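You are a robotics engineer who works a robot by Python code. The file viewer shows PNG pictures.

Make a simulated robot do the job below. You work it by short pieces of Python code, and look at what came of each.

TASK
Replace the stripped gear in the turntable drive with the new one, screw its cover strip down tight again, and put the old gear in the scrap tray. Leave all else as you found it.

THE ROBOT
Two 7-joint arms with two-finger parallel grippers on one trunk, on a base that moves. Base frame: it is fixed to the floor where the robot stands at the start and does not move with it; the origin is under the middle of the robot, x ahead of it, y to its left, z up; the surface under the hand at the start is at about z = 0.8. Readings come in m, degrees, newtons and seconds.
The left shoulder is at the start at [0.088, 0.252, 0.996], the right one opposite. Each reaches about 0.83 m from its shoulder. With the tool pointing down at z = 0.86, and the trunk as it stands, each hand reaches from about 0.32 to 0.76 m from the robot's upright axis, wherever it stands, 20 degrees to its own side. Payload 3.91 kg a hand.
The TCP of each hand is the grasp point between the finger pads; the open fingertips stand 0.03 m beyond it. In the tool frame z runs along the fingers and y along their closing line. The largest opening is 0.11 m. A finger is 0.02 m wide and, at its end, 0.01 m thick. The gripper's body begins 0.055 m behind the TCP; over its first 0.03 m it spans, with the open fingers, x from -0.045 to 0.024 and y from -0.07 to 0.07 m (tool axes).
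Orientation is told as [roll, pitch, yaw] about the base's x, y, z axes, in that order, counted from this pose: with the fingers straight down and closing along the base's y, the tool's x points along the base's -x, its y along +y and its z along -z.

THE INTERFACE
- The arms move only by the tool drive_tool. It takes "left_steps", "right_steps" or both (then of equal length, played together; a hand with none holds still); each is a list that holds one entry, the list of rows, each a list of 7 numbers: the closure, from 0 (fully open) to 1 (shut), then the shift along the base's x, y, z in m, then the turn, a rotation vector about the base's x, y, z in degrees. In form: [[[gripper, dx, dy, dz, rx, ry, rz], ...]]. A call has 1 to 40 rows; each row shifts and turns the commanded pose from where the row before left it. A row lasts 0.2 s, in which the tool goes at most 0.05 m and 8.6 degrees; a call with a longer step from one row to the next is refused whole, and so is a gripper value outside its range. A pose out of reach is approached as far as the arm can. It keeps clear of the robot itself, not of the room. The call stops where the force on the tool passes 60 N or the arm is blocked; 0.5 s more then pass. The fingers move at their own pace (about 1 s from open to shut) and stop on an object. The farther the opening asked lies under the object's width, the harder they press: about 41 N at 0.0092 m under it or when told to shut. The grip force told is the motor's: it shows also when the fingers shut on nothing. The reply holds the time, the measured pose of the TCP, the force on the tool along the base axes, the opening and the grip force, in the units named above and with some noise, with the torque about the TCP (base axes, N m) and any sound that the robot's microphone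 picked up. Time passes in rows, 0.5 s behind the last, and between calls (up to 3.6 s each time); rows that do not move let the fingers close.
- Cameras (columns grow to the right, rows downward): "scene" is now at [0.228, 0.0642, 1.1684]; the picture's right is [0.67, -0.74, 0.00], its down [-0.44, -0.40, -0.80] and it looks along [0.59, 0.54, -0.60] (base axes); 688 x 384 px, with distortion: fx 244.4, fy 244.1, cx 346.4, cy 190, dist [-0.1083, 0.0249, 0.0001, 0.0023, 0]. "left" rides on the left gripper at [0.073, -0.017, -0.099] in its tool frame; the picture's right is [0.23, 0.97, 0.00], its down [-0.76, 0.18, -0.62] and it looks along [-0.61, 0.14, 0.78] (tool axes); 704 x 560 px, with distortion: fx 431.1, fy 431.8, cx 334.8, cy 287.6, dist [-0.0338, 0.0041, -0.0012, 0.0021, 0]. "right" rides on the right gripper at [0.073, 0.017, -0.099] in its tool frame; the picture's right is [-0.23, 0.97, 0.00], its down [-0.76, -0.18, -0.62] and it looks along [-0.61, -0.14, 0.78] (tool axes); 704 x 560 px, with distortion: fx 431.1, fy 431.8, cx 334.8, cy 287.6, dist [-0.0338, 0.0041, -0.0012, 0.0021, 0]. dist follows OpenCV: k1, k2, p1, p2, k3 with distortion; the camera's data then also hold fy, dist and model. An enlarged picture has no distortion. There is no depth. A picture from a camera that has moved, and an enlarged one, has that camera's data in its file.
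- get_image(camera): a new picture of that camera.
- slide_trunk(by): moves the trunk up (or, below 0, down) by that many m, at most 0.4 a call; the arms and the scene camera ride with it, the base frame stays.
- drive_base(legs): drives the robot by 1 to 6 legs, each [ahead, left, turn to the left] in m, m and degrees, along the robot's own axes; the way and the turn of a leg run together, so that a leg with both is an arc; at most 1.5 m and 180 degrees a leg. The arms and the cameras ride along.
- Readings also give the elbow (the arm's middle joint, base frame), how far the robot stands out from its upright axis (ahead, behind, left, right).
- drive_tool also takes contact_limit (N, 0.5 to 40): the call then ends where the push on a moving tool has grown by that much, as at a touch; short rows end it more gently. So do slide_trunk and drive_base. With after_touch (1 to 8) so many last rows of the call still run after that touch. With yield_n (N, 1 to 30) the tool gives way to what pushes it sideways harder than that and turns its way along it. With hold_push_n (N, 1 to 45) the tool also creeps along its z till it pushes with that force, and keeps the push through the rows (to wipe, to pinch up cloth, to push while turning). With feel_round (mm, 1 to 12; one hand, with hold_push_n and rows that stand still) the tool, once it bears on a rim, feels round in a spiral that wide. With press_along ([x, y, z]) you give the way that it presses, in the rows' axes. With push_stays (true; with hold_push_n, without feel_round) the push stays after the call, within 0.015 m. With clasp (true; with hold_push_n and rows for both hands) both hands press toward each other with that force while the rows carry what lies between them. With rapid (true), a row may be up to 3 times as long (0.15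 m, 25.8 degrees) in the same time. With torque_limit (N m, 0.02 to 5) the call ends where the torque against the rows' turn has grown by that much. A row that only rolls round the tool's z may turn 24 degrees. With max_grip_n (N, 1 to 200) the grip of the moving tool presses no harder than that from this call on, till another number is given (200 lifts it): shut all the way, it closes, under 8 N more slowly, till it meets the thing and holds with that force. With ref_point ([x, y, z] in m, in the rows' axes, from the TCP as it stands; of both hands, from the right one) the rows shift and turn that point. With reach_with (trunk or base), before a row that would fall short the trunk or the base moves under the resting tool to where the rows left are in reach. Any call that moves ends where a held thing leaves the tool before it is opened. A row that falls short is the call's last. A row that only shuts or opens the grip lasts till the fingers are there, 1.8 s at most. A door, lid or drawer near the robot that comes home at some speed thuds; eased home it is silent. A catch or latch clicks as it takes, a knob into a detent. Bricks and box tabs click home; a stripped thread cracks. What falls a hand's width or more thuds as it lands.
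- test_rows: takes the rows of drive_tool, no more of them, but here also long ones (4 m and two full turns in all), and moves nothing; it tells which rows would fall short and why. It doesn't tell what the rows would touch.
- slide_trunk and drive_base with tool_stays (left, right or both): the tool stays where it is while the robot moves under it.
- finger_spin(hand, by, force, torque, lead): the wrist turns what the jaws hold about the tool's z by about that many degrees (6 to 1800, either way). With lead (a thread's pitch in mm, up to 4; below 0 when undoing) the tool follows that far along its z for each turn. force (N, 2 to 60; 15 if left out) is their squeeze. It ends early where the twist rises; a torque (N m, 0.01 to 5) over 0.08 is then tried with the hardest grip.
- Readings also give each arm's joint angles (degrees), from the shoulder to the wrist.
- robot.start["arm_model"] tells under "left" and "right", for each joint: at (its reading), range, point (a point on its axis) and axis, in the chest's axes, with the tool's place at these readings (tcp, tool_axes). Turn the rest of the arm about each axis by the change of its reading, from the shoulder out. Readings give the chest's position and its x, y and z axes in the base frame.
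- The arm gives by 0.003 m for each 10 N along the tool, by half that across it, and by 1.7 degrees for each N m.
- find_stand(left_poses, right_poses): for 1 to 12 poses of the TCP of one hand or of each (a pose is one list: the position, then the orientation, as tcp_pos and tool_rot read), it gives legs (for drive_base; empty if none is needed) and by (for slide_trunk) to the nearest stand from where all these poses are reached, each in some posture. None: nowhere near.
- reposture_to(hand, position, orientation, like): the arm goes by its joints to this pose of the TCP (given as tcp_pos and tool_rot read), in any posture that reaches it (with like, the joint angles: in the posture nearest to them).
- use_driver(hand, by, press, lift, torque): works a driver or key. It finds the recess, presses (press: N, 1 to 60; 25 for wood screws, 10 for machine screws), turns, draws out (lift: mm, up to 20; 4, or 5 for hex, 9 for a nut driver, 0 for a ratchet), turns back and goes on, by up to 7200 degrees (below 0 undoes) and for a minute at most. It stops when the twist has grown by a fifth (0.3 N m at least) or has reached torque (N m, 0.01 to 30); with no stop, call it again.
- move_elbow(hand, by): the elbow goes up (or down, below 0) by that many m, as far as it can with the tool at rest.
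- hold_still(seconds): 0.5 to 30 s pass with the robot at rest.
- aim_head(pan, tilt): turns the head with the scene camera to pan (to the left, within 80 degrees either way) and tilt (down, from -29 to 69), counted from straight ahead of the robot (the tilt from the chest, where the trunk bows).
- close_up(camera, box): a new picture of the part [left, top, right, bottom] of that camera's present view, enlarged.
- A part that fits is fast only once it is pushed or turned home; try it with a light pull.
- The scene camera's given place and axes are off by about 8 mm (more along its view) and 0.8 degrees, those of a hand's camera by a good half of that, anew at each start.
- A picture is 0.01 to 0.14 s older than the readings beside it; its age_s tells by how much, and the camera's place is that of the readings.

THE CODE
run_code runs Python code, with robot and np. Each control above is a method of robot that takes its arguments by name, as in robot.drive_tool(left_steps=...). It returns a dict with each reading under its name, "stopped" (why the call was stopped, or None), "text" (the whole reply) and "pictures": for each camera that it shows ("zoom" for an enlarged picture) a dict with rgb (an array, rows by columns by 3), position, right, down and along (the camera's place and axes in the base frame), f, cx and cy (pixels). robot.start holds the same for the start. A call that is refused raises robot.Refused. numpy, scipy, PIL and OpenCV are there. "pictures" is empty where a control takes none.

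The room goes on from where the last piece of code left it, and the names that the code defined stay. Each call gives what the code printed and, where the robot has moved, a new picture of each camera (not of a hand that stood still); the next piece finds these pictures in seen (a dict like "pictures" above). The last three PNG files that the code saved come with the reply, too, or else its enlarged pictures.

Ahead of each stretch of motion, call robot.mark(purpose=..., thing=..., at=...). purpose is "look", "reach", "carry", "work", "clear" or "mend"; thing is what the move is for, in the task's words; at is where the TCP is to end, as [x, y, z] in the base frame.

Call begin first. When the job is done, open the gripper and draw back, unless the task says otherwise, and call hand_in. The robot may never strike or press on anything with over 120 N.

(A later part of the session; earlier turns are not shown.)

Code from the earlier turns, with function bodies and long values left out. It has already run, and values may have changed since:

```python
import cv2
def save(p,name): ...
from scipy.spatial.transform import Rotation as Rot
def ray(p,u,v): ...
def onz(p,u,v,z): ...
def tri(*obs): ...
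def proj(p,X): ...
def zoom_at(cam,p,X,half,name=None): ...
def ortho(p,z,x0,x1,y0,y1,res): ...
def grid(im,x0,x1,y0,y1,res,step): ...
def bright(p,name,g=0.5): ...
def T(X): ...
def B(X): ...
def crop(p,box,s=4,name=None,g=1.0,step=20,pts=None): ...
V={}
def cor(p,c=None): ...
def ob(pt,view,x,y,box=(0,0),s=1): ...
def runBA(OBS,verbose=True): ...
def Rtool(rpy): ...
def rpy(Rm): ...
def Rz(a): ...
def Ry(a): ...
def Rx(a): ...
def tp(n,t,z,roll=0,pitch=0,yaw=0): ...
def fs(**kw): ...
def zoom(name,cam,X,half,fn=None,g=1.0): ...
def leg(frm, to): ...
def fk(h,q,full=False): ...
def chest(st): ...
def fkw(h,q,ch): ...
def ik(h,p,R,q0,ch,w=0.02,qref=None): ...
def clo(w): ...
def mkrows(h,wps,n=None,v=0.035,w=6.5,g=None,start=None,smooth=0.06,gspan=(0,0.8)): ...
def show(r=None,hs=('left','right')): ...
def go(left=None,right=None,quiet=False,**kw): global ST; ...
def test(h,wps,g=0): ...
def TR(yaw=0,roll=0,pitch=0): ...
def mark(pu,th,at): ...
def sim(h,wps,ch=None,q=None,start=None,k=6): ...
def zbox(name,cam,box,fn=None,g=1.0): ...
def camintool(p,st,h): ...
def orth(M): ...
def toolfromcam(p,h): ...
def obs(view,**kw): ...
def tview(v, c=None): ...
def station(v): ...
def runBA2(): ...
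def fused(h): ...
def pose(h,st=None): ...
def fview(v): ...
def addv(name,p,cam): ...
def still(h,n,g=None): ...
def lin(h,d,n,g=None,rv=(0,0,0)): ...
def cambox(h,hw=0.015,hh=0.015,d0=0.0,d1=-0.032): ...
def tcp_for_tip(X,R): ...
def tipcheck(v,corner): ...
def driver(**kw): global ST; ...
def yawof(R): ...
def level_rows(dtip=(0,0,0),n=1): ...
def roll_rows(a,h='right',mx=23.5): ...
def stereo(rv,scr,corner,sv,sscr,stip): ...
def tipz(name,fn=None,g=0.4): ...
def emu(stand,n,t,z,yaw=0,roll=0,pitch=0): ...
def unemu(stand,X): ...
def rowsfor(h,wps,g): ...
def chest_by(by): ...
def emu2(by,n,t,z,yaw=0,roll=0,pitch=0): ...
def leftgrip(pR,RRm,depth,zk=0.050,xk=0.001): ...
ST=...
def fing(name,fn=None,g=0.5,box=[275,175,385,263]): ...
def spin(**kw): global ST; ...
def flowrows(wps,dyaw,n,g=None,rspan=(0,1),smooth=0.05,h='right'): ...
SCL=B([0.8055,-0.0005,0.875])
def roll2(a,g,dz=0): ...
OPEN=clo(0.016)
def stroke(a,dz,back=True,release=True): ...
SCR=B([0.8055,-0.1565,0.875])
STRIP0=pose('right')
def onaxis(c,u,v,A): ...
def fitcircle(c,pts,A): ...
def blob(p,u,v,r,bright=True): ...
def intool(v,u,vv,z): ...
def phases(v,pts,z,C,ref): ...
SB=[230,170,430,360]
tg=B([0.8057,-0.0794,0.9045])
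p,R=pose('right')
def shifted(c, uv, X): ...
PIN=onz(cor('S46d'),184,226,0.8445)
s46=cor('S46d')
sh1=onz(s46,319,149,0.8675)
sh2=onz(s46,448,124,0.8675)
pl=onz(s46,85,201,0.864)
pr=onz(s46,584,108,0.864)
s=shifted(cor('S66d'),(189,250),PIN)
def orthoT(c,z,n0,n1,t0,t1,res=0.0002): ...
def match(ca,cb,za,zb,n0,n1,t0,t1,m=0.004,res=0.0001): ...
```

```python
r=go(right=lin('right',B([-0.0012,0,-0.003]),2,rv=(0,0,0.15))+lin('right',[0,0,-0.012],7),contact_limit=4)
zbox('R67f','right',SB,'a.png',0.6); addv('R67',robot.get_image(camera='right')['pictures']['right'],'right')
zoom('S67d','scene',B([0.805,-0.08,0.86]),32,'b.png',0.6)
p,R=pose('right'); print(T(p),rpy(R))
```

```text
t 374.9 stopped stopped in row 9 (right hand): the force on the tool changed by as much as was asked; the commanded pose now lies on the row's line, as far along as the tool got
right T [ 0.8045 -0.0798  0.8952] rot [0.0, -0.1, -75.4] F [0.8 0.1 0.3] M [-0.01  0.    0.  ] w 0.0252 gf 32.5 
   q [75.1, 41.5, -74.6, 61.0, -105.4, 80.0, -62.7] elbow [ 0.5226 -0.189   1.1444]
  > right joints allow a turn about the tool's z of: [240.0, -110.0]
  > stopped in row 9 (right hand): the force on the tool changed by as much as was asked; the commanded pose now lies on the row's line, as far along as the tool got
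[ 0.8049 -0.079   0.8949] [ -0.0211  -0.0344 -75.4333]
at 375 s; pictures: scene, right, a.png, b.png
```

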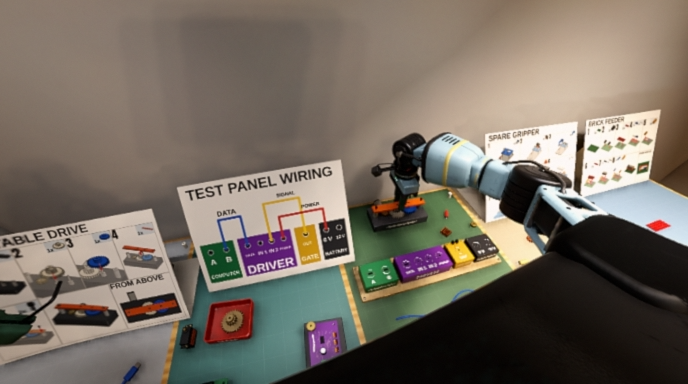

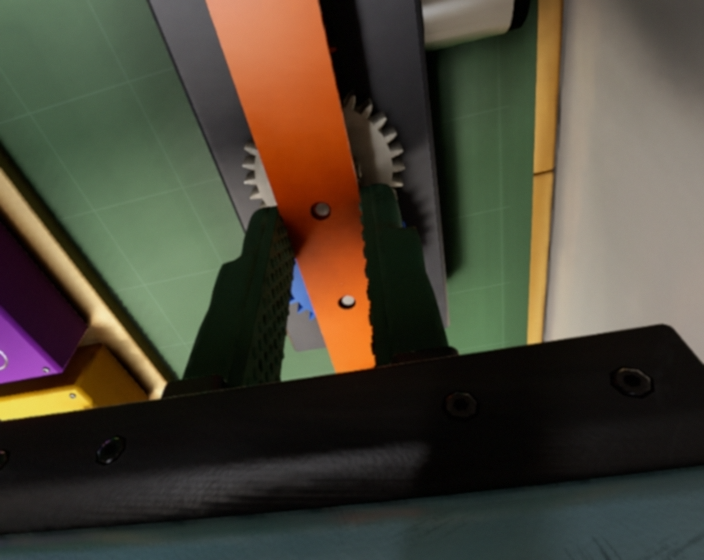

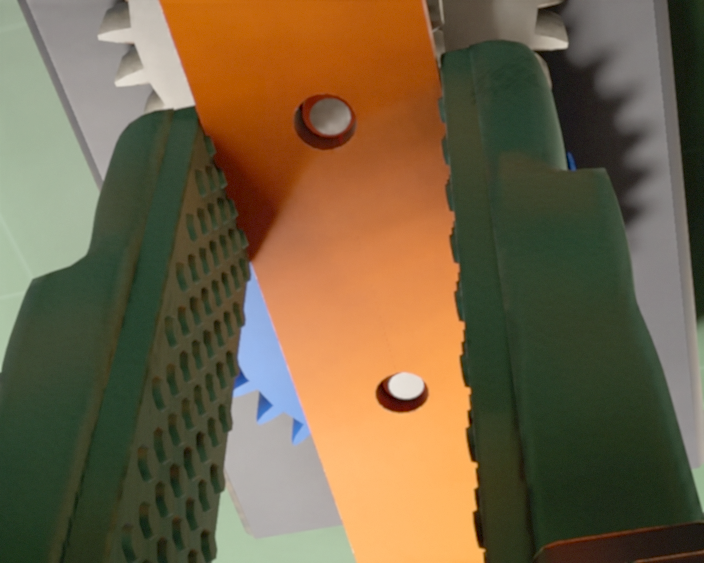

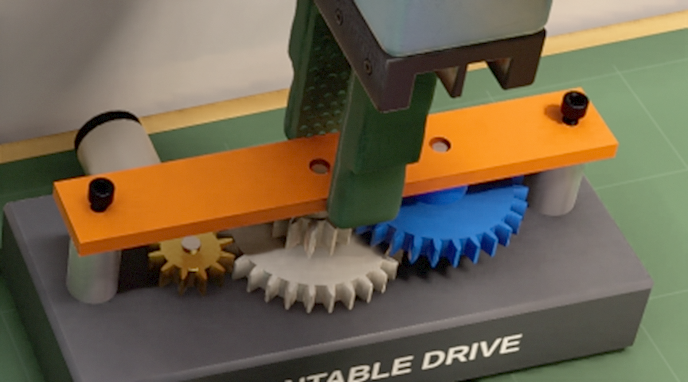

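```python
go(right=lin('right',B([0.0005,0,0]),1)+still('right',1)+still('right',1,clo(0.036)),quiet=True)
zbox('R68f','right',SB,'c.png',0.6)
p,R=pose('right'); SCL=B([0.8058,-0.0006,0.875])
mark('reach','left screw of the cover strip',SCL+[0,0,0.03])
go(right=mkrows('right',[(p+[0,0,0.03],None),(SCL+[0,0,0.052],TR(-112)),(SCL+[0,0,0.0305],None)],v=0.02,g=clo(0.018),gspan=(0.3,1),smooth=0.04))
fing('R69f','a.png'); print(T(pose('right')[0]))
zoom('S69d','scene',B([0.805,-0.08,0.86]),32,'b.png',0.6)
```

```text
t 378.0 stopped None
right T [ 0.8074 -0.0006  0.9059] rot [-0.2, 0.0, -97.2] F [ 1.2 -0.6  0.1] M [ 0.02 -0.03 -0.01] w 0.017 gf 0.1 
   q [76.4, 34.2, -74.1, 61.9, -107.9, 83.1, -33.1] elbow [ 0.5402 -0.1514  1.1421]
  > right joints allow a turn about the tool's z of: [210.0, -140.0]
[ 0.8071 -0.0003  0.906 ]
at 378 s; pictures: scene, right, c.png, a.png, b.png
```

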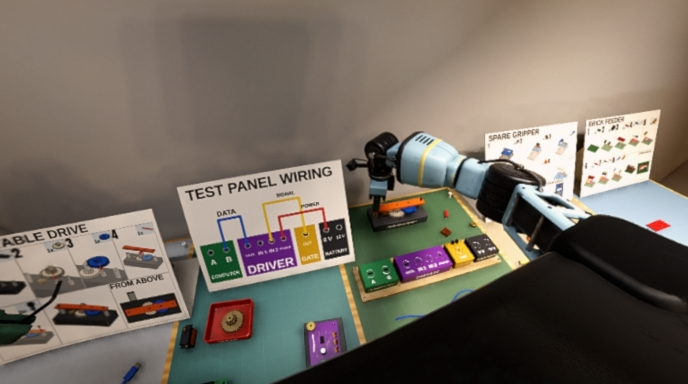

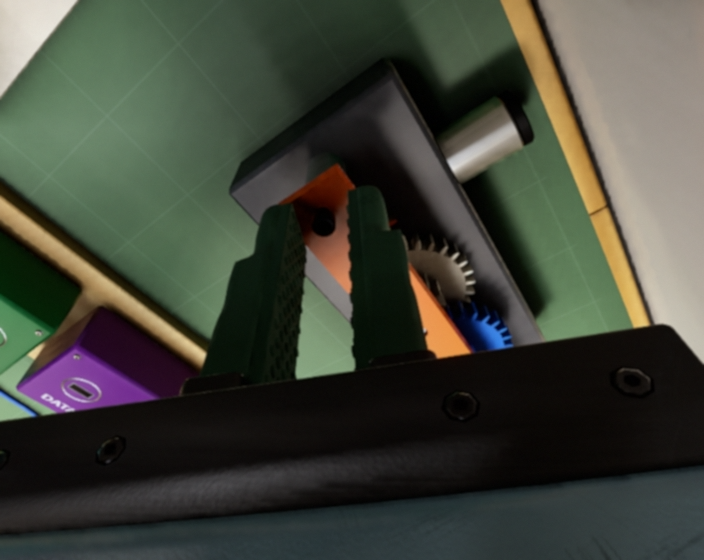

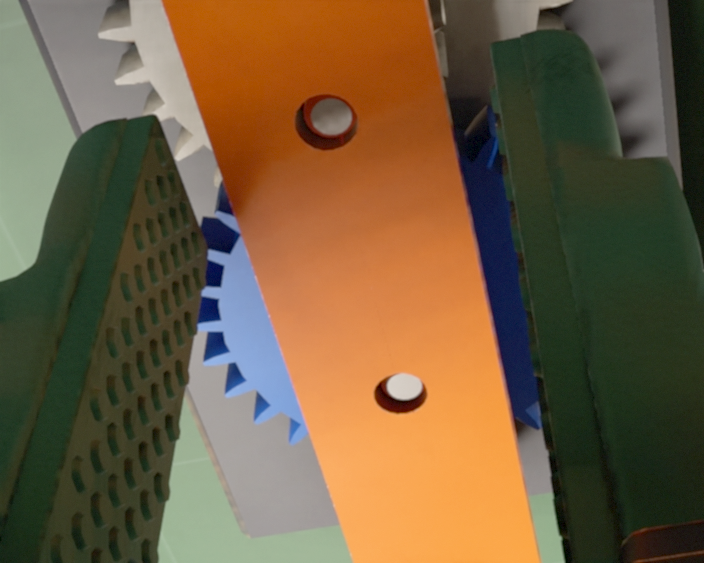

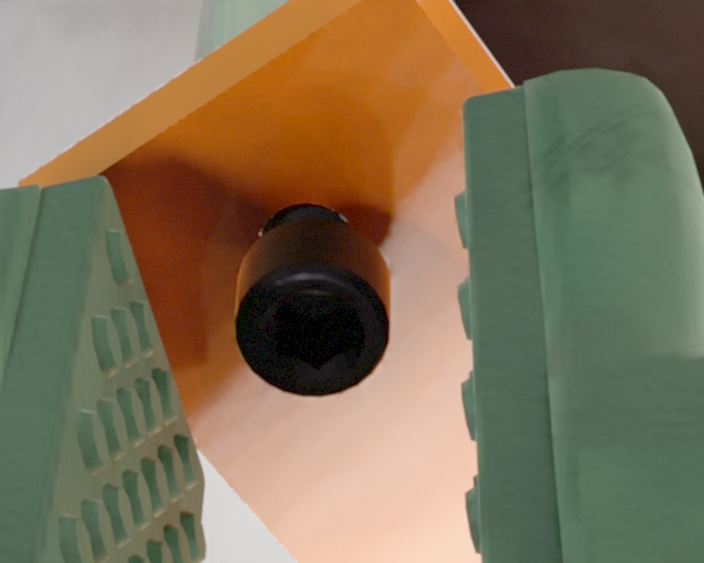

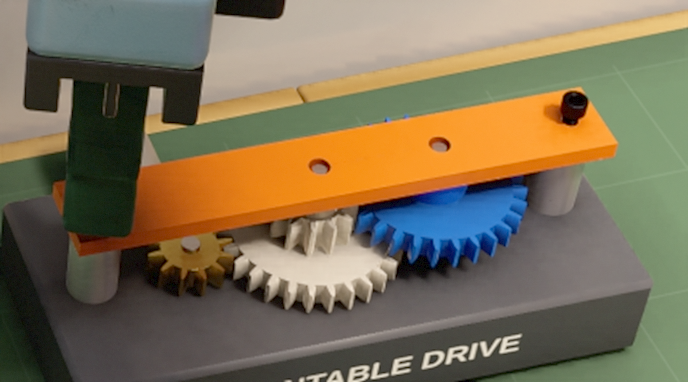

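```python
p,R=V['R69f']['tool']; X=onz(fview('R69f'),313,330,0.879); print(T(X),(X-p)@R)
d=X-(p+R@[0,0,0.028]); d[2]=-0.001; print(T(d))
mark('work','left screw of the cover strip (spin in)',p+d-[0,0,0.004])
rows=lin('right',d,1)+[[1.0,0,0,0,0,0,0]]+[[1.0,0,0,-0.0015,0,0,0]]+roll2(-180,1.0,-0.0004)+still('right',2,1.0)
r=go(right=rows,max_grip_n=18)
fing('R70f','a.png'); print(T(pose('right')[0]))
if not r['stopped'] and abs(r['right_moment'][2])<0.12:
    rows=[[1.0,0,0,0.001,0,0,0],[OPEN,0,0,0,0,0,0]]+roll2(180,OPEN)
    go(right=rows,quiet=True); fing('R71f','b.png')
    rows=[[1.0,0,0,0,0,0,0],[1.0,0,0,-0.001,0,0,0]]+roll2(-180,1.0,-0.0004)+[[1.0,0,0,0.001,0,0,0],[OPEN,0,0,0,0,0,0]]+roll2(180,OPEN)
    go(right=rows); fing('R72f','c.png'); print(T(pose('right')[0]))
```

```text
[0.8064 0.0001 0.879 ] [ 0.0001 -0.0007  0.027 ]
[-0.0006  0.0003 -0.001 ]
t 381.6 stopped None
right T [ 0.8048 -0.0016  0.9034] rot [0.0, 0.1, 82.4] F [-1.1 -2.8  0.1] M [-0.12  0.03 -0.02] w 0.0068 gf 34.1 
   q [68.5, 31.7, -58.2, 62.6, -119.7, 89.6, 144.6] elbow [ 0.5308 -0.1409  1.1123]
  > left_mean force: [-0.09, 0.06, 0.02]
  > right_mean force: [0.2, -2.65, 0.39]
  > right joints allow a turn about the tool's z of: [30.0, -320.0]
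[ 0.8049 -0.0018  0.9029]
t 389.9 stopped None
right T [ 0.8057 -0.0012  0.9034] rot [0.1, -0.1, -96.8] F [-0.4 -1.  -0.1] M [ 0.   -0.03 -0.01] w 0.0161 gf 0.0 
   q [76.6, 34.5, -75.2, 62.5, -107.5, 82.3, -32.9] elbow [ 0.542  -0.1531  1.1431]
  > right joints allow a turn about the tool's z of: [210.0, -140.0]
[ 0.8057 -0.001   0.9034]
at 390 s; pictures: scene, a.png, b.png, c.png
```

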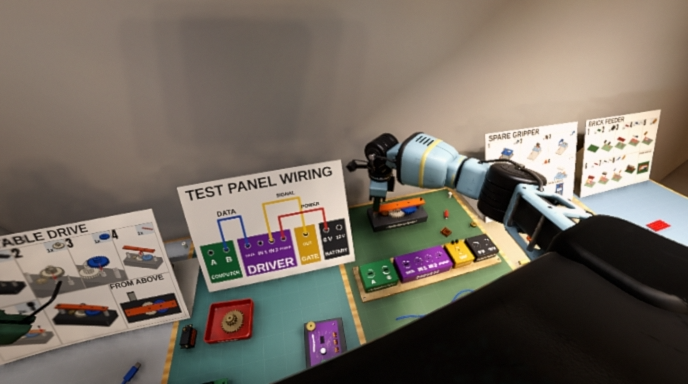

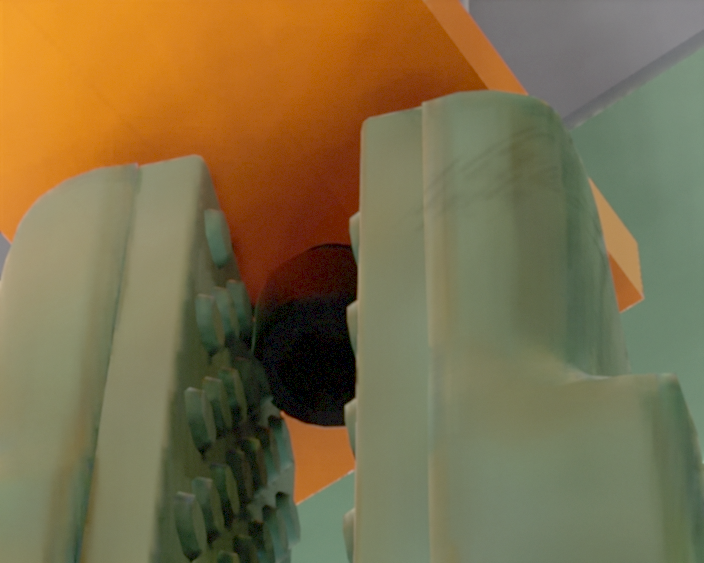

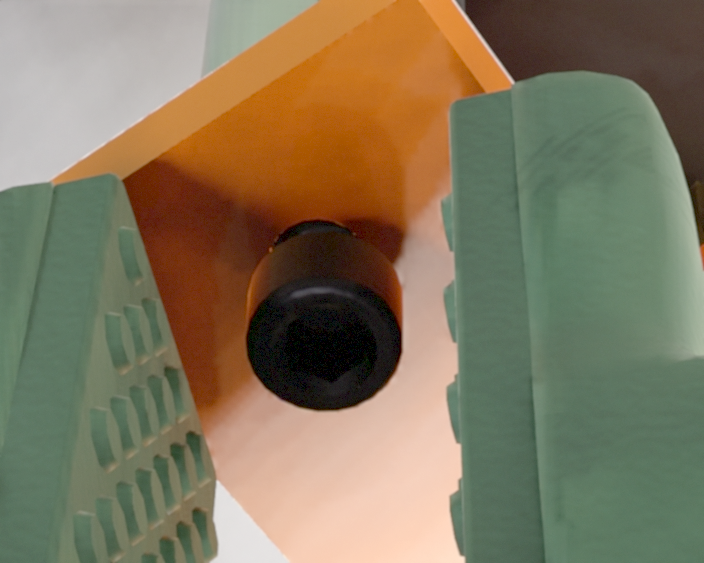

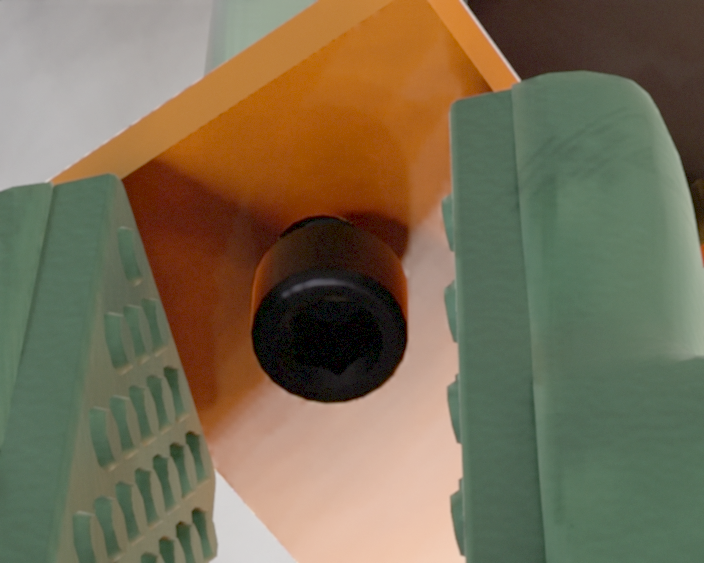

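```python
def instroke(a=180,dz=-0.0003,push=0.0,back=True):
    rows=[[1.0,0,0,0,0,0,0]]+roll2(-a,1.0,dz)
    rows[1][3]-=push
    rows+=[[1.0,0,0,push,0,0,0],[OPEN,0,0,0,0,0,0]]
    if back: rows+=roll2(a,OPEN)
    return rows
for i in range(3):
    r=go(right=instroke(push=0.0007),quiet=i<2)
    if r['stopped']: show(); break
fing('R73f','a.png'); print(T(pose('right')[0]))
```

```text
t 405.5 stopped None
right T [0.8049 0.0004 0.9033] rot [0.2, 0.0, -97.0] F [0.  0.4 0. ] M [-0.02  0.01 -0.02] w 0.0161 gf 0.0 
   q [77.2, 34.6, -76.4, 62.7, -106.8, 81.8, -32.5] elbow [ 0.5412 -0.1525  1.1448]
  > right joints allow a turn about the tool's z of: [210.0, -140.0]
[0.8053 0.     0.9031]
at 405 s; pictures: scene, a.png
```

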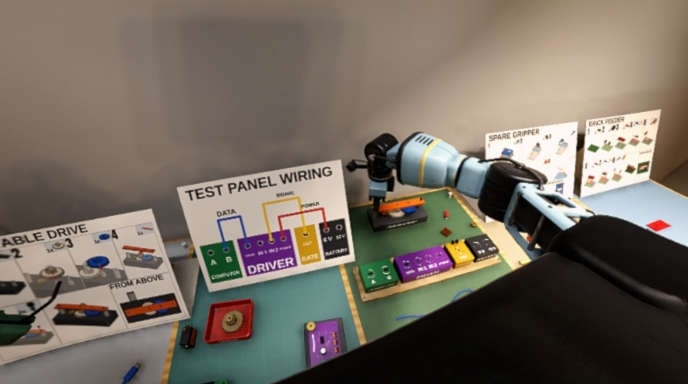

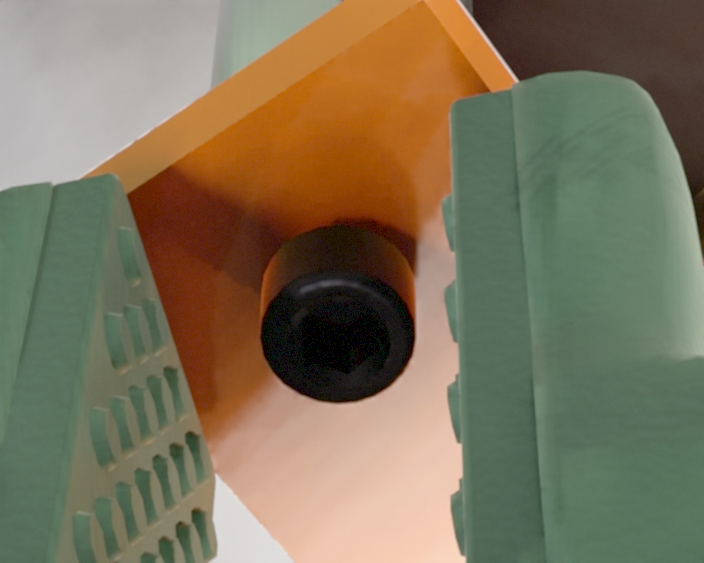

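```python
def headz(v,head,corner,off):
    c=fview(v); C=onz(c,*corner,0.87); return onaxis(c,*head,C-B([*off,0]))[2]
print(headz('R73f',(338,337),(422,2),(0.013,0.010)),headz('R30f',(308,238),(190,413),(0.013,0.010)))
p,R=V['R73f']['tool']; X=onz(fview('R73f'),338,337,0.8772); d=X-(p+R@[0,0,0.028]); d[2]=-0.0004; print(T(d))
rows=lin('right',d*[0.6,0.6,1],1)+instroke(dz=-0.0002); go(right=rows,quiet=True)
go(right=instroke(dz=-0.0002),quiet=True)
def snug_strokes(nmax,a=180):
    for i in range(nmax):
        y0=ST['right_joint angles'][6]
        go(right=still('right',1,1.0),quiet=True)
        r=go(right=roll2(-a,1.0,-0.0001),torque_limit=0.09,quiet=True)
        print(i,'turned',round(r['right_joint angles'][6]-y0),r['right_moment'],r['right_contact_force'],r['right_finger_force'],r['stopped'])
        if r['stopped']: return True
        if i<nmax-1: go(right=[[OPEN,0,0,0,0,0,0]]+roll2(a,OPEN),quiet=True)
    return False
print(snug_strokes(5))
fing('R74f','a.png'); print(T(pose('right')[0])); show(hs=['right'])
zoom('S74t','scene',SCL,16,'b.png',0.5)
```

```text
0.8764066567256956 0.875220608642029
[ 0.0006 -0.0003 -0.0004]
0 turned 177 [-0.05, -0.05, -0.04] [-0.3, -0.2, -0.8] 28.0 None
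1 turned 178 [0.03, -0.04, -0.02] [-1.9, 0.0, -0.5] 20.7 None
2 turned 177 [-0.02, 0.03, -0.01] [-1.2, 0.4, -1.1] 28.0 None
3 turned 35 [-0.04, -0.01, 0.03] [0.3, 0.4, 0.7] 28.2 stopped in row 4 (right hand): the torque grew by the amount asked; the commanded pose is now the measured one
True
[0.8063 0.0001 0.901 ]
t 438.1 stopped stopped in row 4 (right hand): the torque grew by the amount asked; the commanded pose is now the measured one
right T [0.8072 0.0006 0.9006] rot [-0.4, 0.1, -132.6] F [0.4 0.3 0.7] M [-0.04  0.    0.03] w 0.0071 gf 28.2 
   q [75.5, 34.0, -73.5, 61.7, -108.4, 82.6, 2.0] elbow [ 0.5387 -0.1523  1.1374]
  > right joints allow a turn about the tool's z of: [170.0, -170.0]
  > stopped in row 4 (right hand): the torque grew by the amount asked; the commanded pose is now the measured one
at 438 s; pictures: scene, right, a.png, b.png
```

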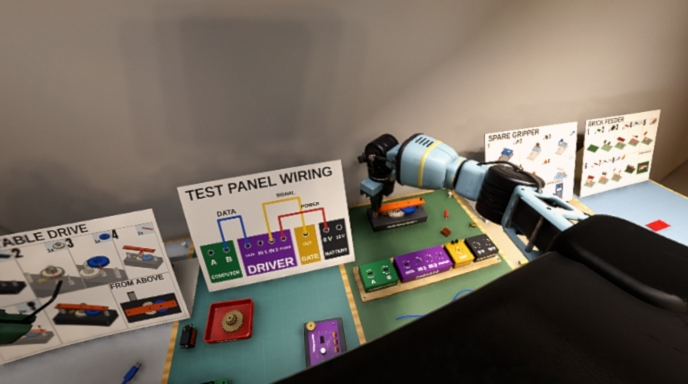

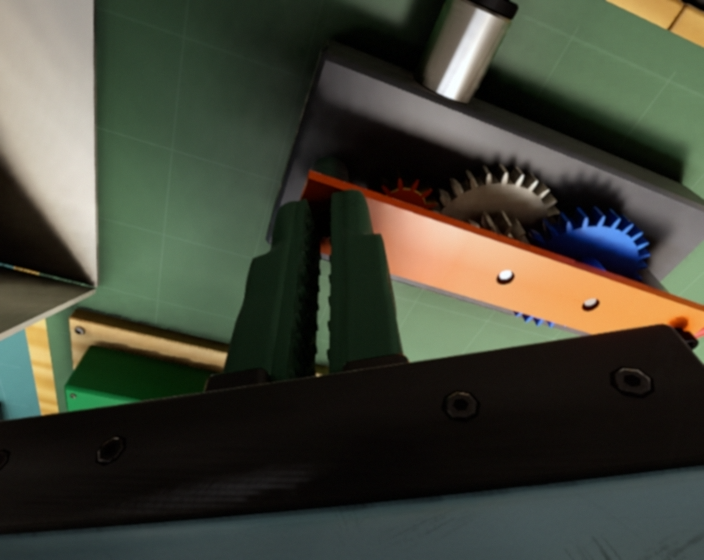

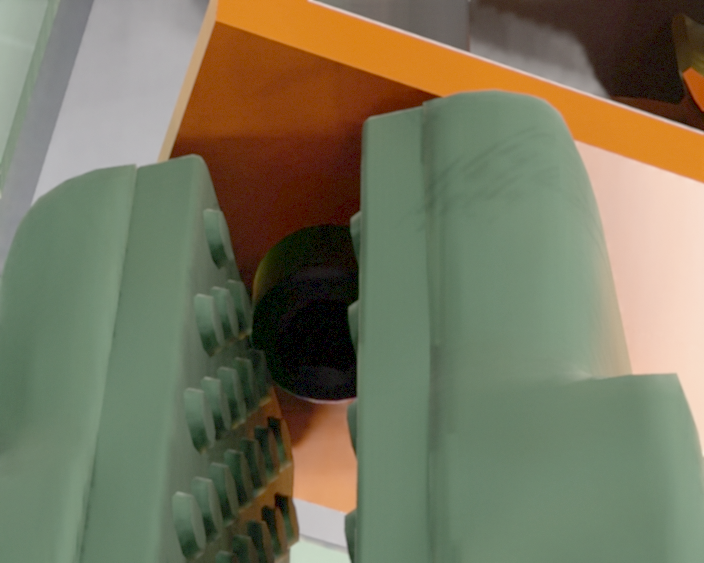

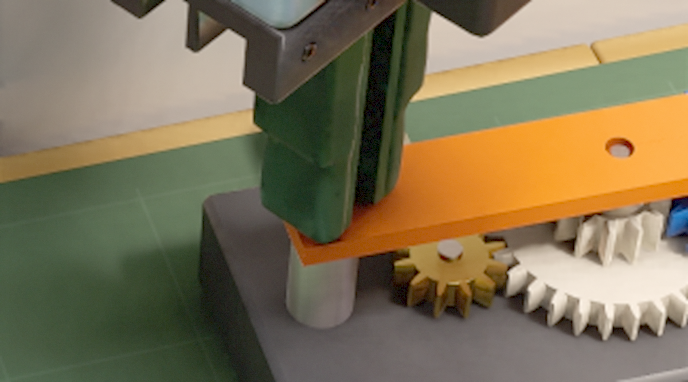

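```python
go(right=still('right',1,clo(0.018)),quiet=True)
p,R=pose('right'); y0=yawof(R); SCR=B([0.8053,-0.1565,0.875])
mark('reach','right screw of the cover strip',SCR+[0,0,0.03])
rows=flowrows([p+[0,0,0.03],SCR+[0,0,0.058],SCR+[0,0,0.031]],-15-y0,14,rspan=(0.29,0.86),smooth=0.04)
rv=np.degrees(np.cross(R[:,2],[0,0,-1])); rows[1][4]=float(rv[0]); rows[1][5]=float(rv[1])
print(robot.test_rows(right_steps=[rows])['text'])
go(right=rows,rapid=True)
fing('R75f','a.png'); print(T(pose('right')[0])); addv('R75',robot.get_image(camera='right')['pictures']['right'],'right')
zoom('S75d','scene',B([0.805,-0.08,0.86]),32,'b.png',0.6)
zbox('R75h','right',[380,0,620,170],'c.png',0.6)
```

```text
every row is in reach
t 441.9 stopped None
right T [ 0.8059 -0.1557  0.9064] rot [-0.2, -0.2, -0.1] F [-0.3 -0.2 -0.3] M [0.02 0.04 0.  ] w 0.0179 gf 0.0 
   q [77.5, 47.5, -77.8, 57.3, -100.3, 78.3, -147.3] elbow [ 0.5099 -0.2205  1.1641]
  > right joints allow a turn about the tool's z of: [320.0, -20.0]
[ 0.8053 -0.1552  0.9063]
at 442 s; pictures: scene, right, a.png, b.png, c.png
```

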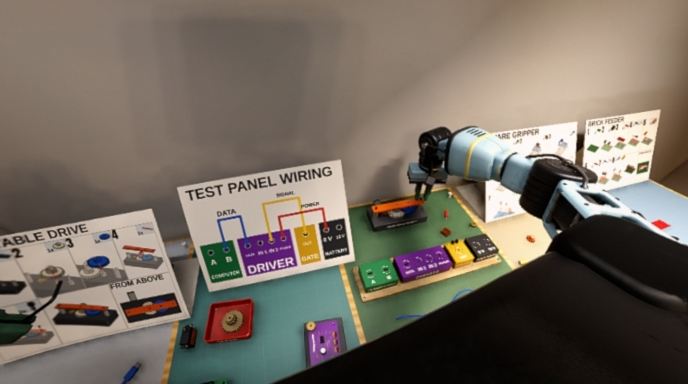

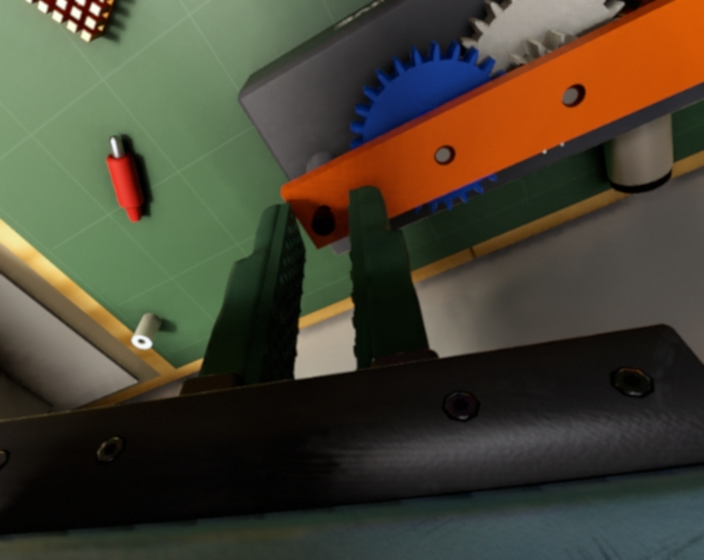

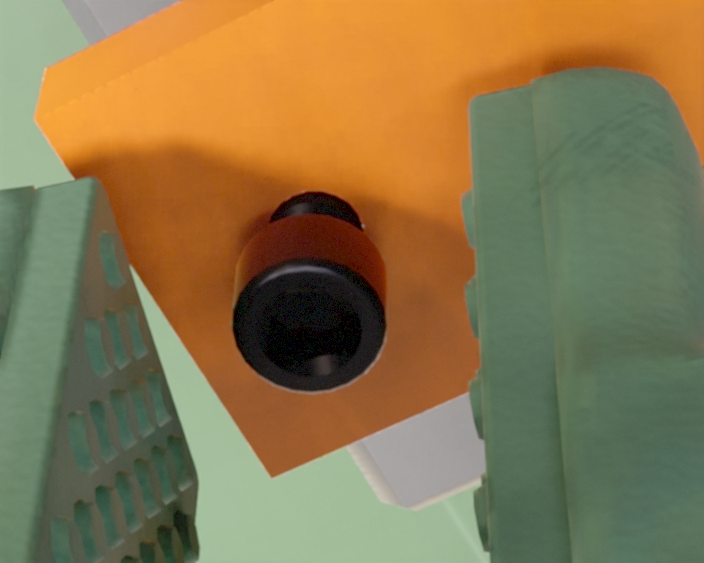

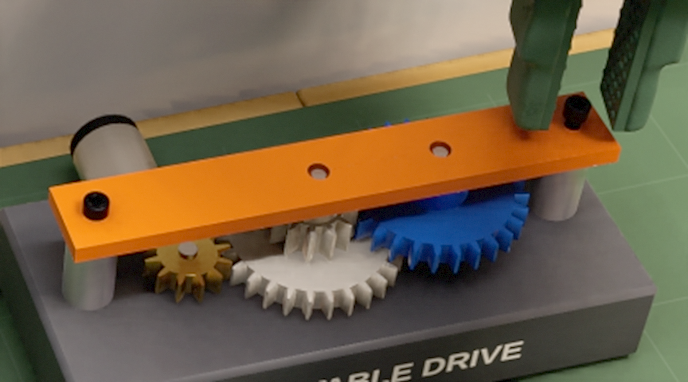

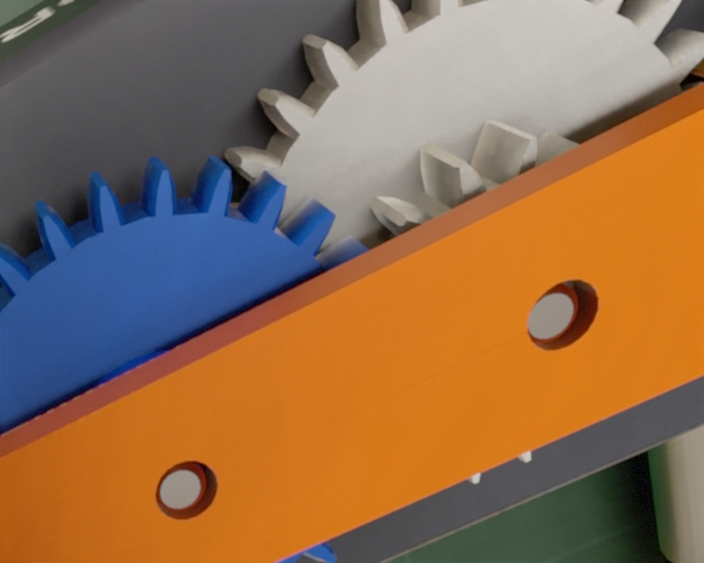

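```python
c=fview('R75h')
H2=onz(c,186,490,0.87); H1=onz(c,562,315,0.87); s2=onz(c,180,489,0.8675); s1=onz(c,551,315,0.8675)
print(T(H1-s1)*1000,T(H2-s2)*1000)
post=s2+(s2-s1)*1.1; hole=H2+(H2-H1)*1.1
c=fview('R75f'); p,R=V['R75f']['tool']
print('post',T(post),'hole',T(hole),'hole near edge',T(onz(c,316,191,0.87)),'head',T(onz(c,310,325,0.879)),T(onz(c,310,325,0.880)),'tool',T(p+R@[0,0,0.028]))
print('corners',T(onz(c,34,121,0.87)),T(onz(c,272,477,0.87)))
c=fview('R24d'); print('when screwed down',T(onz(c,268,216.5,0.870)-onz(c,268,215,0.8675))*1000,T(onz(c,371,80,0.870)-onz(c,370,80,0.8675))*1000)
zoom('S75R','scene',SCR+[0,0,-0.004],12,'b.png',0.5)
```

```text
[-0.6813  0.1642  2.5   ] [-0.7793  0.4675  2.5   ]
post [ 0.8054 -0.1565  0.8675] hole [ 0.8045 -0.1557  0.87  ] hole near edge [ 0.8024 -0.1545  0.87  ] head [ 0.8049 -0.156   0.879 ] [ 0.8044 -0.1557  0.88  ] tool [ 0.8053 -0.1552  0.8783]
corners [ 0.7917 -0.1657  0.87  ] [ 0.8175 -0.1658  0.87  ]
when screwed down [-0.3571  0.0195  2.5   ] [-0.4039  0.105   2.5   ]
at 442 s; pictures: b.png
```

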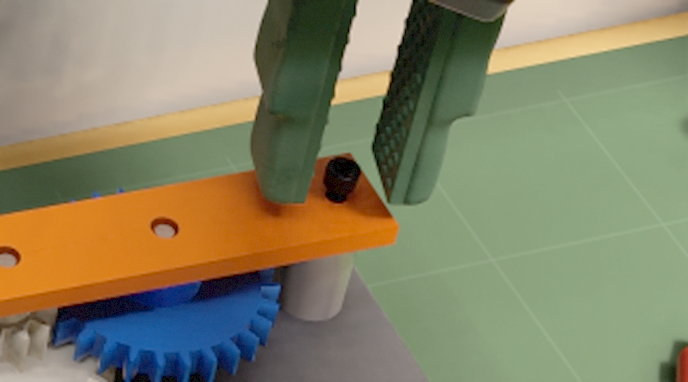

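```python
mark('work','right screw of the cover strip (spin in)',p-[0,0,0.005])
rows=lin('right',B([0.0002,-0.001,-0.001]),1)+[[1.0,0,0,0,0,0,0]]+[[1.0,0,0,-0.002,0,0,0]]
go(right=rows,max_grip_n=18,quiet=True)
r=go(right=roll2(-270,1.0,-0.0005)+still('right',2,1.0),torque_limit=0.15)
fing('R76f','a.png'); print(T(pose('right')[0]))
if not r['stopped']:
    rows=[[1.0,0,0,0.001,0,0,0],[OPEN,0,0,0,0,0,0]]+roll2(270,OPEN)
    go(right=rows,quiet=True); fing('R77f','b.png'); print(T(pose('right')[0]))
    zoom('S77R','scene',SCR+[0,0,-0.004],12,'c.png',0.5)
```

```text
t 446.3 stopped None
right T [ 0.8054 -0.1574  0.904 ] rot [0.0, -0.1, 90.0] F [-1.7  1.3  4.4] M [0.06 0.07 0.01] w 0.0069 gf 17.6 
   q [70.4, 45.6, -63.0, 56.4, -109.3, 83.1, 120.6] elbow [ 0.5041 -0.211   1.1428]
  > left_mean force: [-0.23, 0.44, 0.51]
  > right_mean force: [-3.39, 1.6, 3.85]
  > right joints allow a turn about the tool's z of: [50.0, -290.0]
[ 0.8051 -0.1568  0.9039]
[ 0.8058 -0.1579  0.9038]
at 450 s; pictures: scene, right, a.png, b.png, c.png
```

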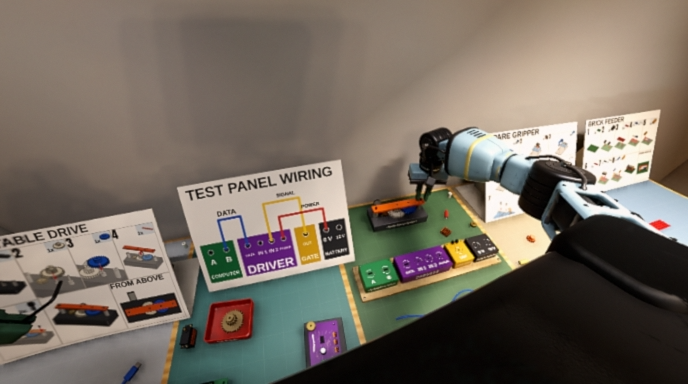

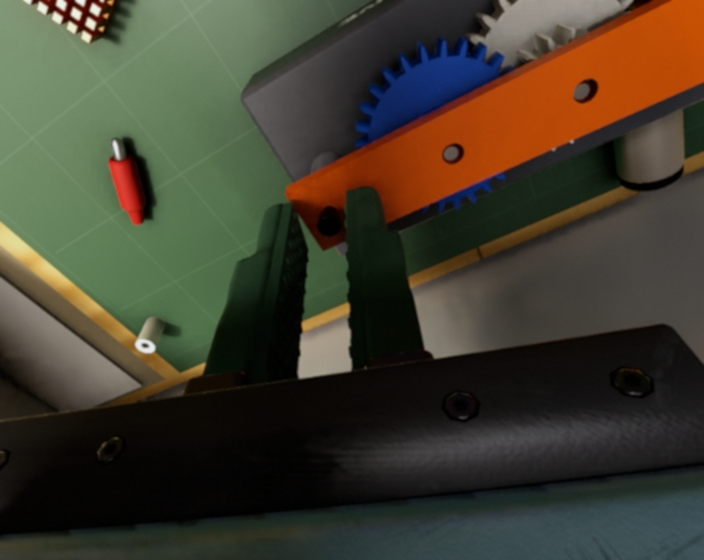

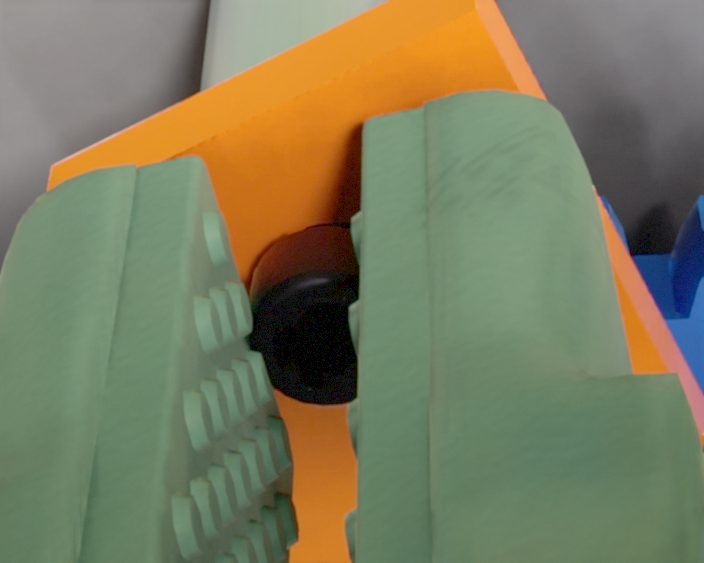

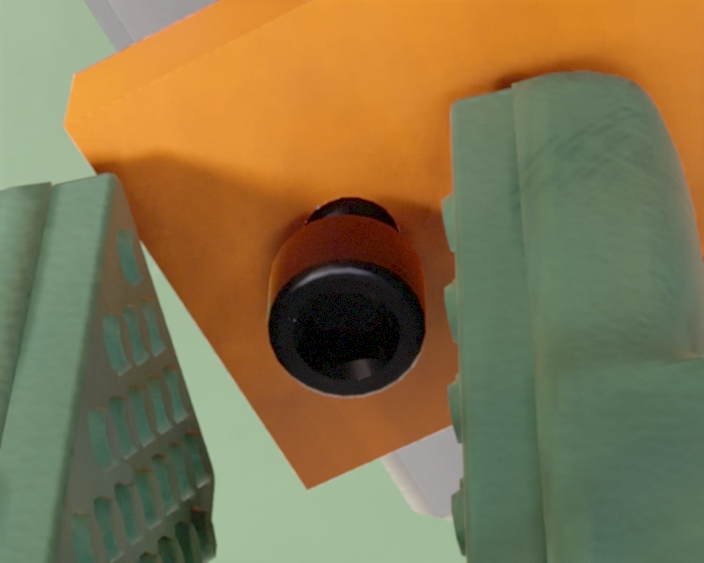

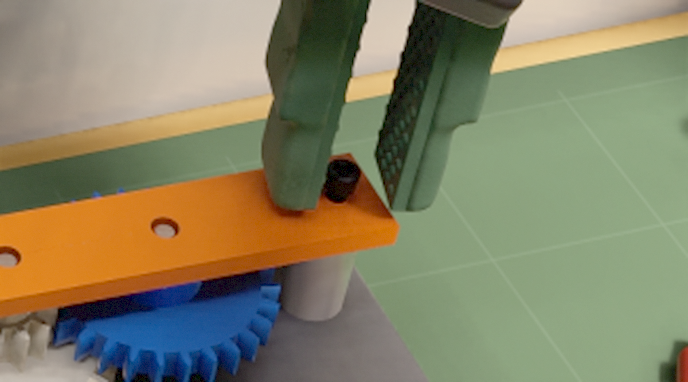

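```python
def headzR(v,head,corner): return headz(v,head,corner,(0.013,-0.010))
print(headzR('R75f',(310,325),(272,477)),headzR('R77f',(347,329),(308,489)))
rows=lin('right',B([-0.0006,0.0009,0]),1)+instroke(270,dz=-0.0005,push=0.0007)
go(right=rows,quiet=True)
r=go(right=instroke(270,dz=-0.0005,push=0.0005))
fing('R78f','a.png'); print(T(pose('right')[0]))
zoom('S78R','scene',SCR+[0,0,-0.004],12,'c.png',0.5)
```

```text
0.8797204910752248 0.8791777221961623
t 464.0 stopped None
right T [ 0.8044 -0.1566  0.9021] rot [-0.2, -0.2, 0.3] F [0.6 0.  0.5] M [ 0.01  0.04 -0.02] w 0.0162 gf 0.0 
   q [76.8, 47.4, -77.6, 56.9, -100.5, 77.8, -147.7] elbow [ 0.5089 -0.2171  1.1612]
  > right joints allow a turn about the tool's z of: [320.0, -20.0]
[ 0.804  -0.1563  0.9024]
at 464 s; pictures: scene, a.png, c.png
```

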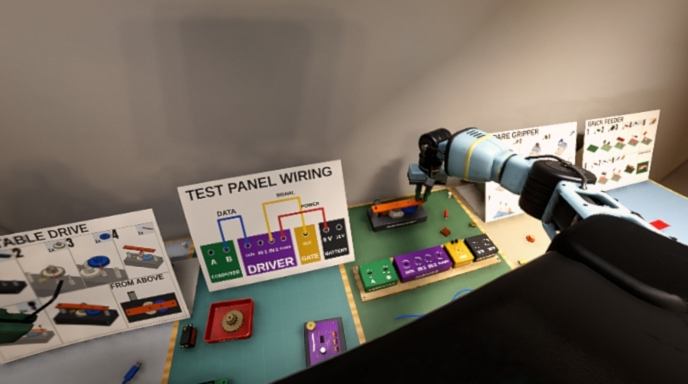

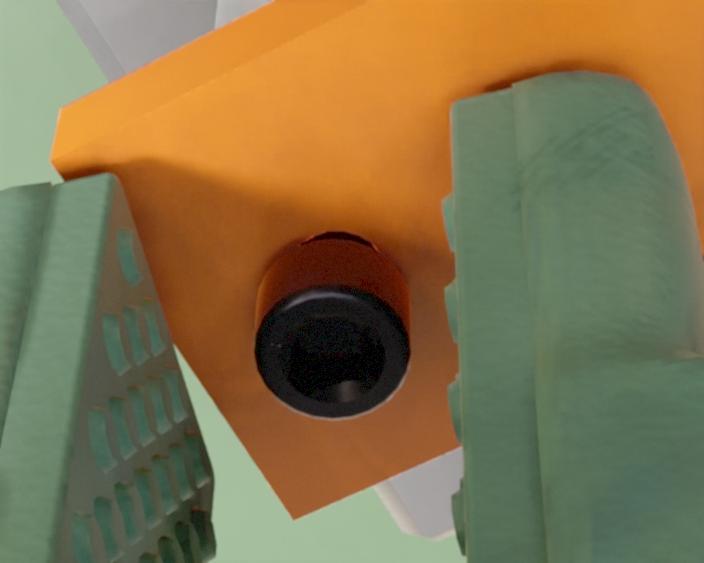

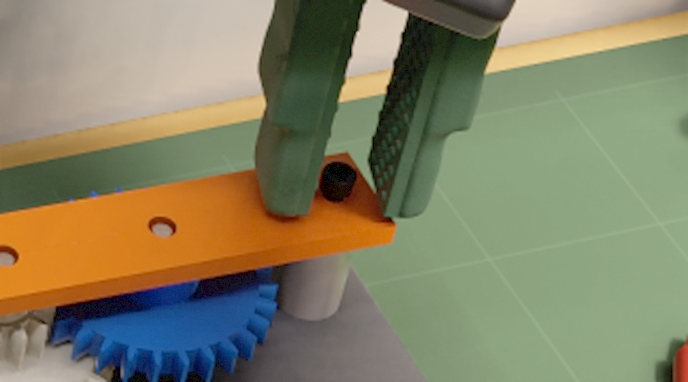

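```python
print(headzR('R78f',(333,352),(294,520)))
go(right=lin('right',B([0.0006,0,0]),1)+instroke(270,dz=-0.0003),quiet=True)
go(right=instroke(270,dz=-0.0003),quiet=True)
print(snug_strokes(4,270))
fing('R79f','a.png'); print(T(pose('right')[0])); show(hs=['right'])
zoom('S79R','scene',SCR+[0,0,-0.004],12,'c.png',0.5)
zbox('L79t','left',[320,70,420,150],'b.png',0.5)
```

```text
0.8779058682811025
0 turned 269 [0.0, -0.04, 0.0] [-0.7, 0.9, -1.6] 29.7 None
1 turned 269 [-0.01, 0.0, 0.01] [-0.4, 0.1, 0.1] 25.3 None
2 turned 55 [0.02, 0.01, 0.05] [-0.1, 0.1, 0.1] 26.1 stopped in row 5 (right hand): the torque grew by the amount asked; the commanded pose is now the measured one
True
[ 0.8051 -0.1563  0.9019]
t 497.2 stopped stopped in row 5 (right hand): the torque grew by the amount asked; the commanded pose is now the measured one
right T [ 0.8055 -0.1568  0.9021] rot [0.0, 0.3, -55.3] F [-0.1  0.1  0.1] M [0.02 0.   0.05] w 0.0064 gf 26.1 
   q [76.0, 47.0, -75.5, 56.4, -101.4, 78.6, -92.8] elbow [ 0.5108 -0.2176  1.1588]
  > right joints allow a turn about the tool's z of: [270.0, -80.0]
  > stopped in row 5 (right hand): the torque grew by the amount asked; the commanded pose is now the measured one
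at 497 s; pictures: scene, right, a.png, c.png, b.png
```

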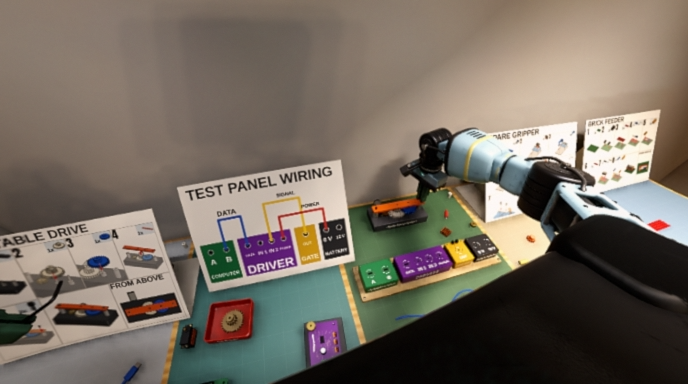

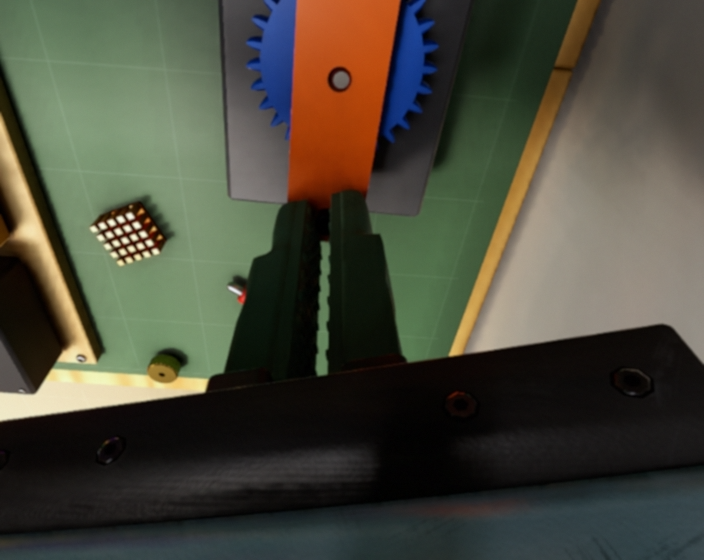

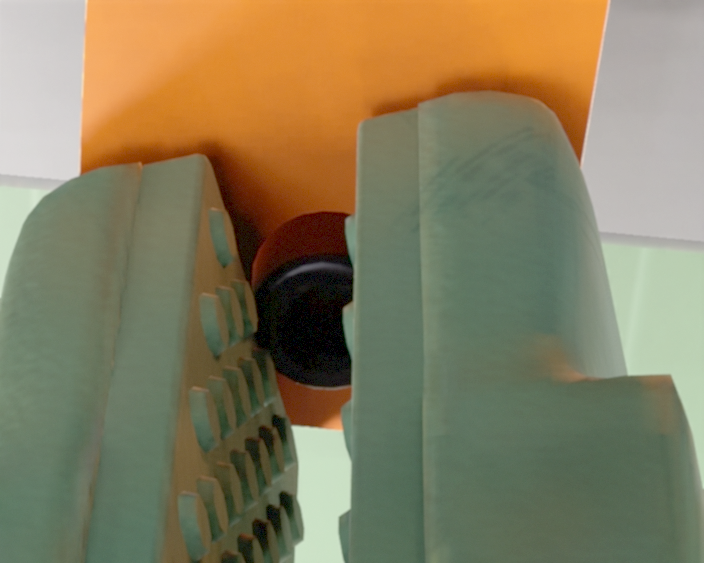

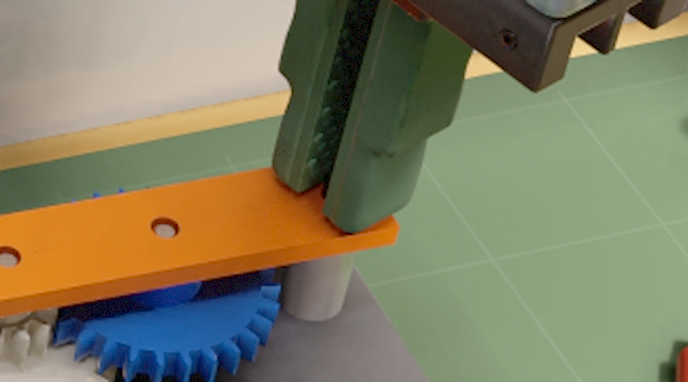

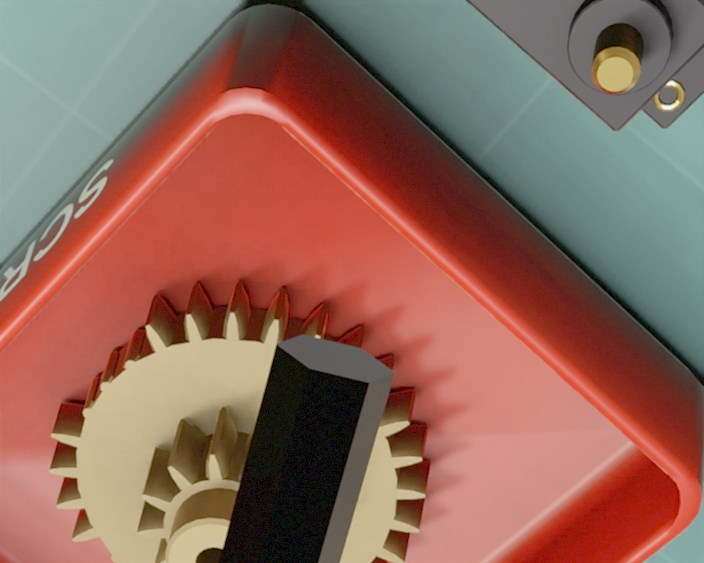

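```python
go(right=still('right',1,clo(0.02)),quiet=True)
HD=8.5; al=48
RL=Rz(HD)@TR(-90,-al); RR=Rz(HD)@TR(0,90-al); H=B([0.575,0.23,1.15])
keyL=np.array([[0.0438,0,0.0185],[-0.01,0,0.0185],[-0.041,0,0.0185],[-0.0477,0,0.0185],[-0.0477,0.034,0.0185]])
LH=H+(0.0477+0.0035)*RL[:,0]-0.0185*RL[:,2]+0.003*RR[:,0]
p,R=pose('right')
wr=[(p+[0,0,0.06],None),(B([0.70,-0.03,1.10]),TR(-30,15)),(H-0.06*RR[:,2],RR)]
rr=mkrows('right',wr,n=22,g=clo(0.028),smooth=0.05); rl=still('left',4)+mkrows('left',[(LH,RL)],n=16)+still('left',2)
t=robot.test_rows(left_steps=[rl],right_steps=[rr])['text']; print(t)
if 'every row' in t:
    mark('reach','hex key (take it from behind)',H)
    r=go(left=rl,right=rr)
    pL,RLm=pose('left'); pR,RRm=pose('right'); keyW=pL+keyL@RLm.T
    print((keyW-pR)@RRm, np.degrees(Rot.from_matrix(RRm.T@RLm@RL.T@RR).as_rotvec()))
    zbox('R80b','right',[265,115,415,265])
    crop(V['R80b'],[0,0,704,560],1,'a.png',0.6,0,proj(fview('R80b'),keyW))
    zoom('S80k','scene',H+0.03*RR[:,2],60); crop(V['S80k'],[0,0,688,382],1.3,'b.png',0.6,0,proj(cor('S80k'),keyW))
    zbox('L80t','left',[320,70,420,150],'c.png',0.5)
```

```text
every row is in reach
t 502.6 stopped None
left T [0.5657 0.2768 1.1238] rot [0.5, -47.8, -66.7] F [-0.3  0.1 -0.1] M [ 0.02 -0.01  0.02] w 0.0039 gf 14.1 
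   q [71.8, 33.2, -57.7, 120.0, 86.6, -67.9, -12.7] elbow [0.4154 0.6686 1.1337]
right T [0.5823 0.1893 1.1954] rot [41.9, 0.1, 23.3] F [0.3 0.2 0. ] M [-0.01  0.01 -0.05] w 0.0284 gf 0.0 
   q [85.5, 44.5, -56.8, 119.7, -75.5, 74.8, -105.9] elbow [ 0.5272 -0.2021  1.205 ]
  > left joints allow a turn about the tool's z of: [160.0, -180.0]
  > right joints allow a turn about the tool's z of: [330.0, -70.0]
[[ 0.0028  0.      0.1568]
 [ 0.0031 -0.0003  0.103 ]
 [ 0.0032 -0.0005  0.072 ]
 [ 0.0033 -0.0005  0.0653]
 [-0.0307 -0.0002  0.0651]] [-0.3093 -0.3078 -0.494 ]
at 503 s; pictures: scene, right, left, a.png, b.png, c.png
```

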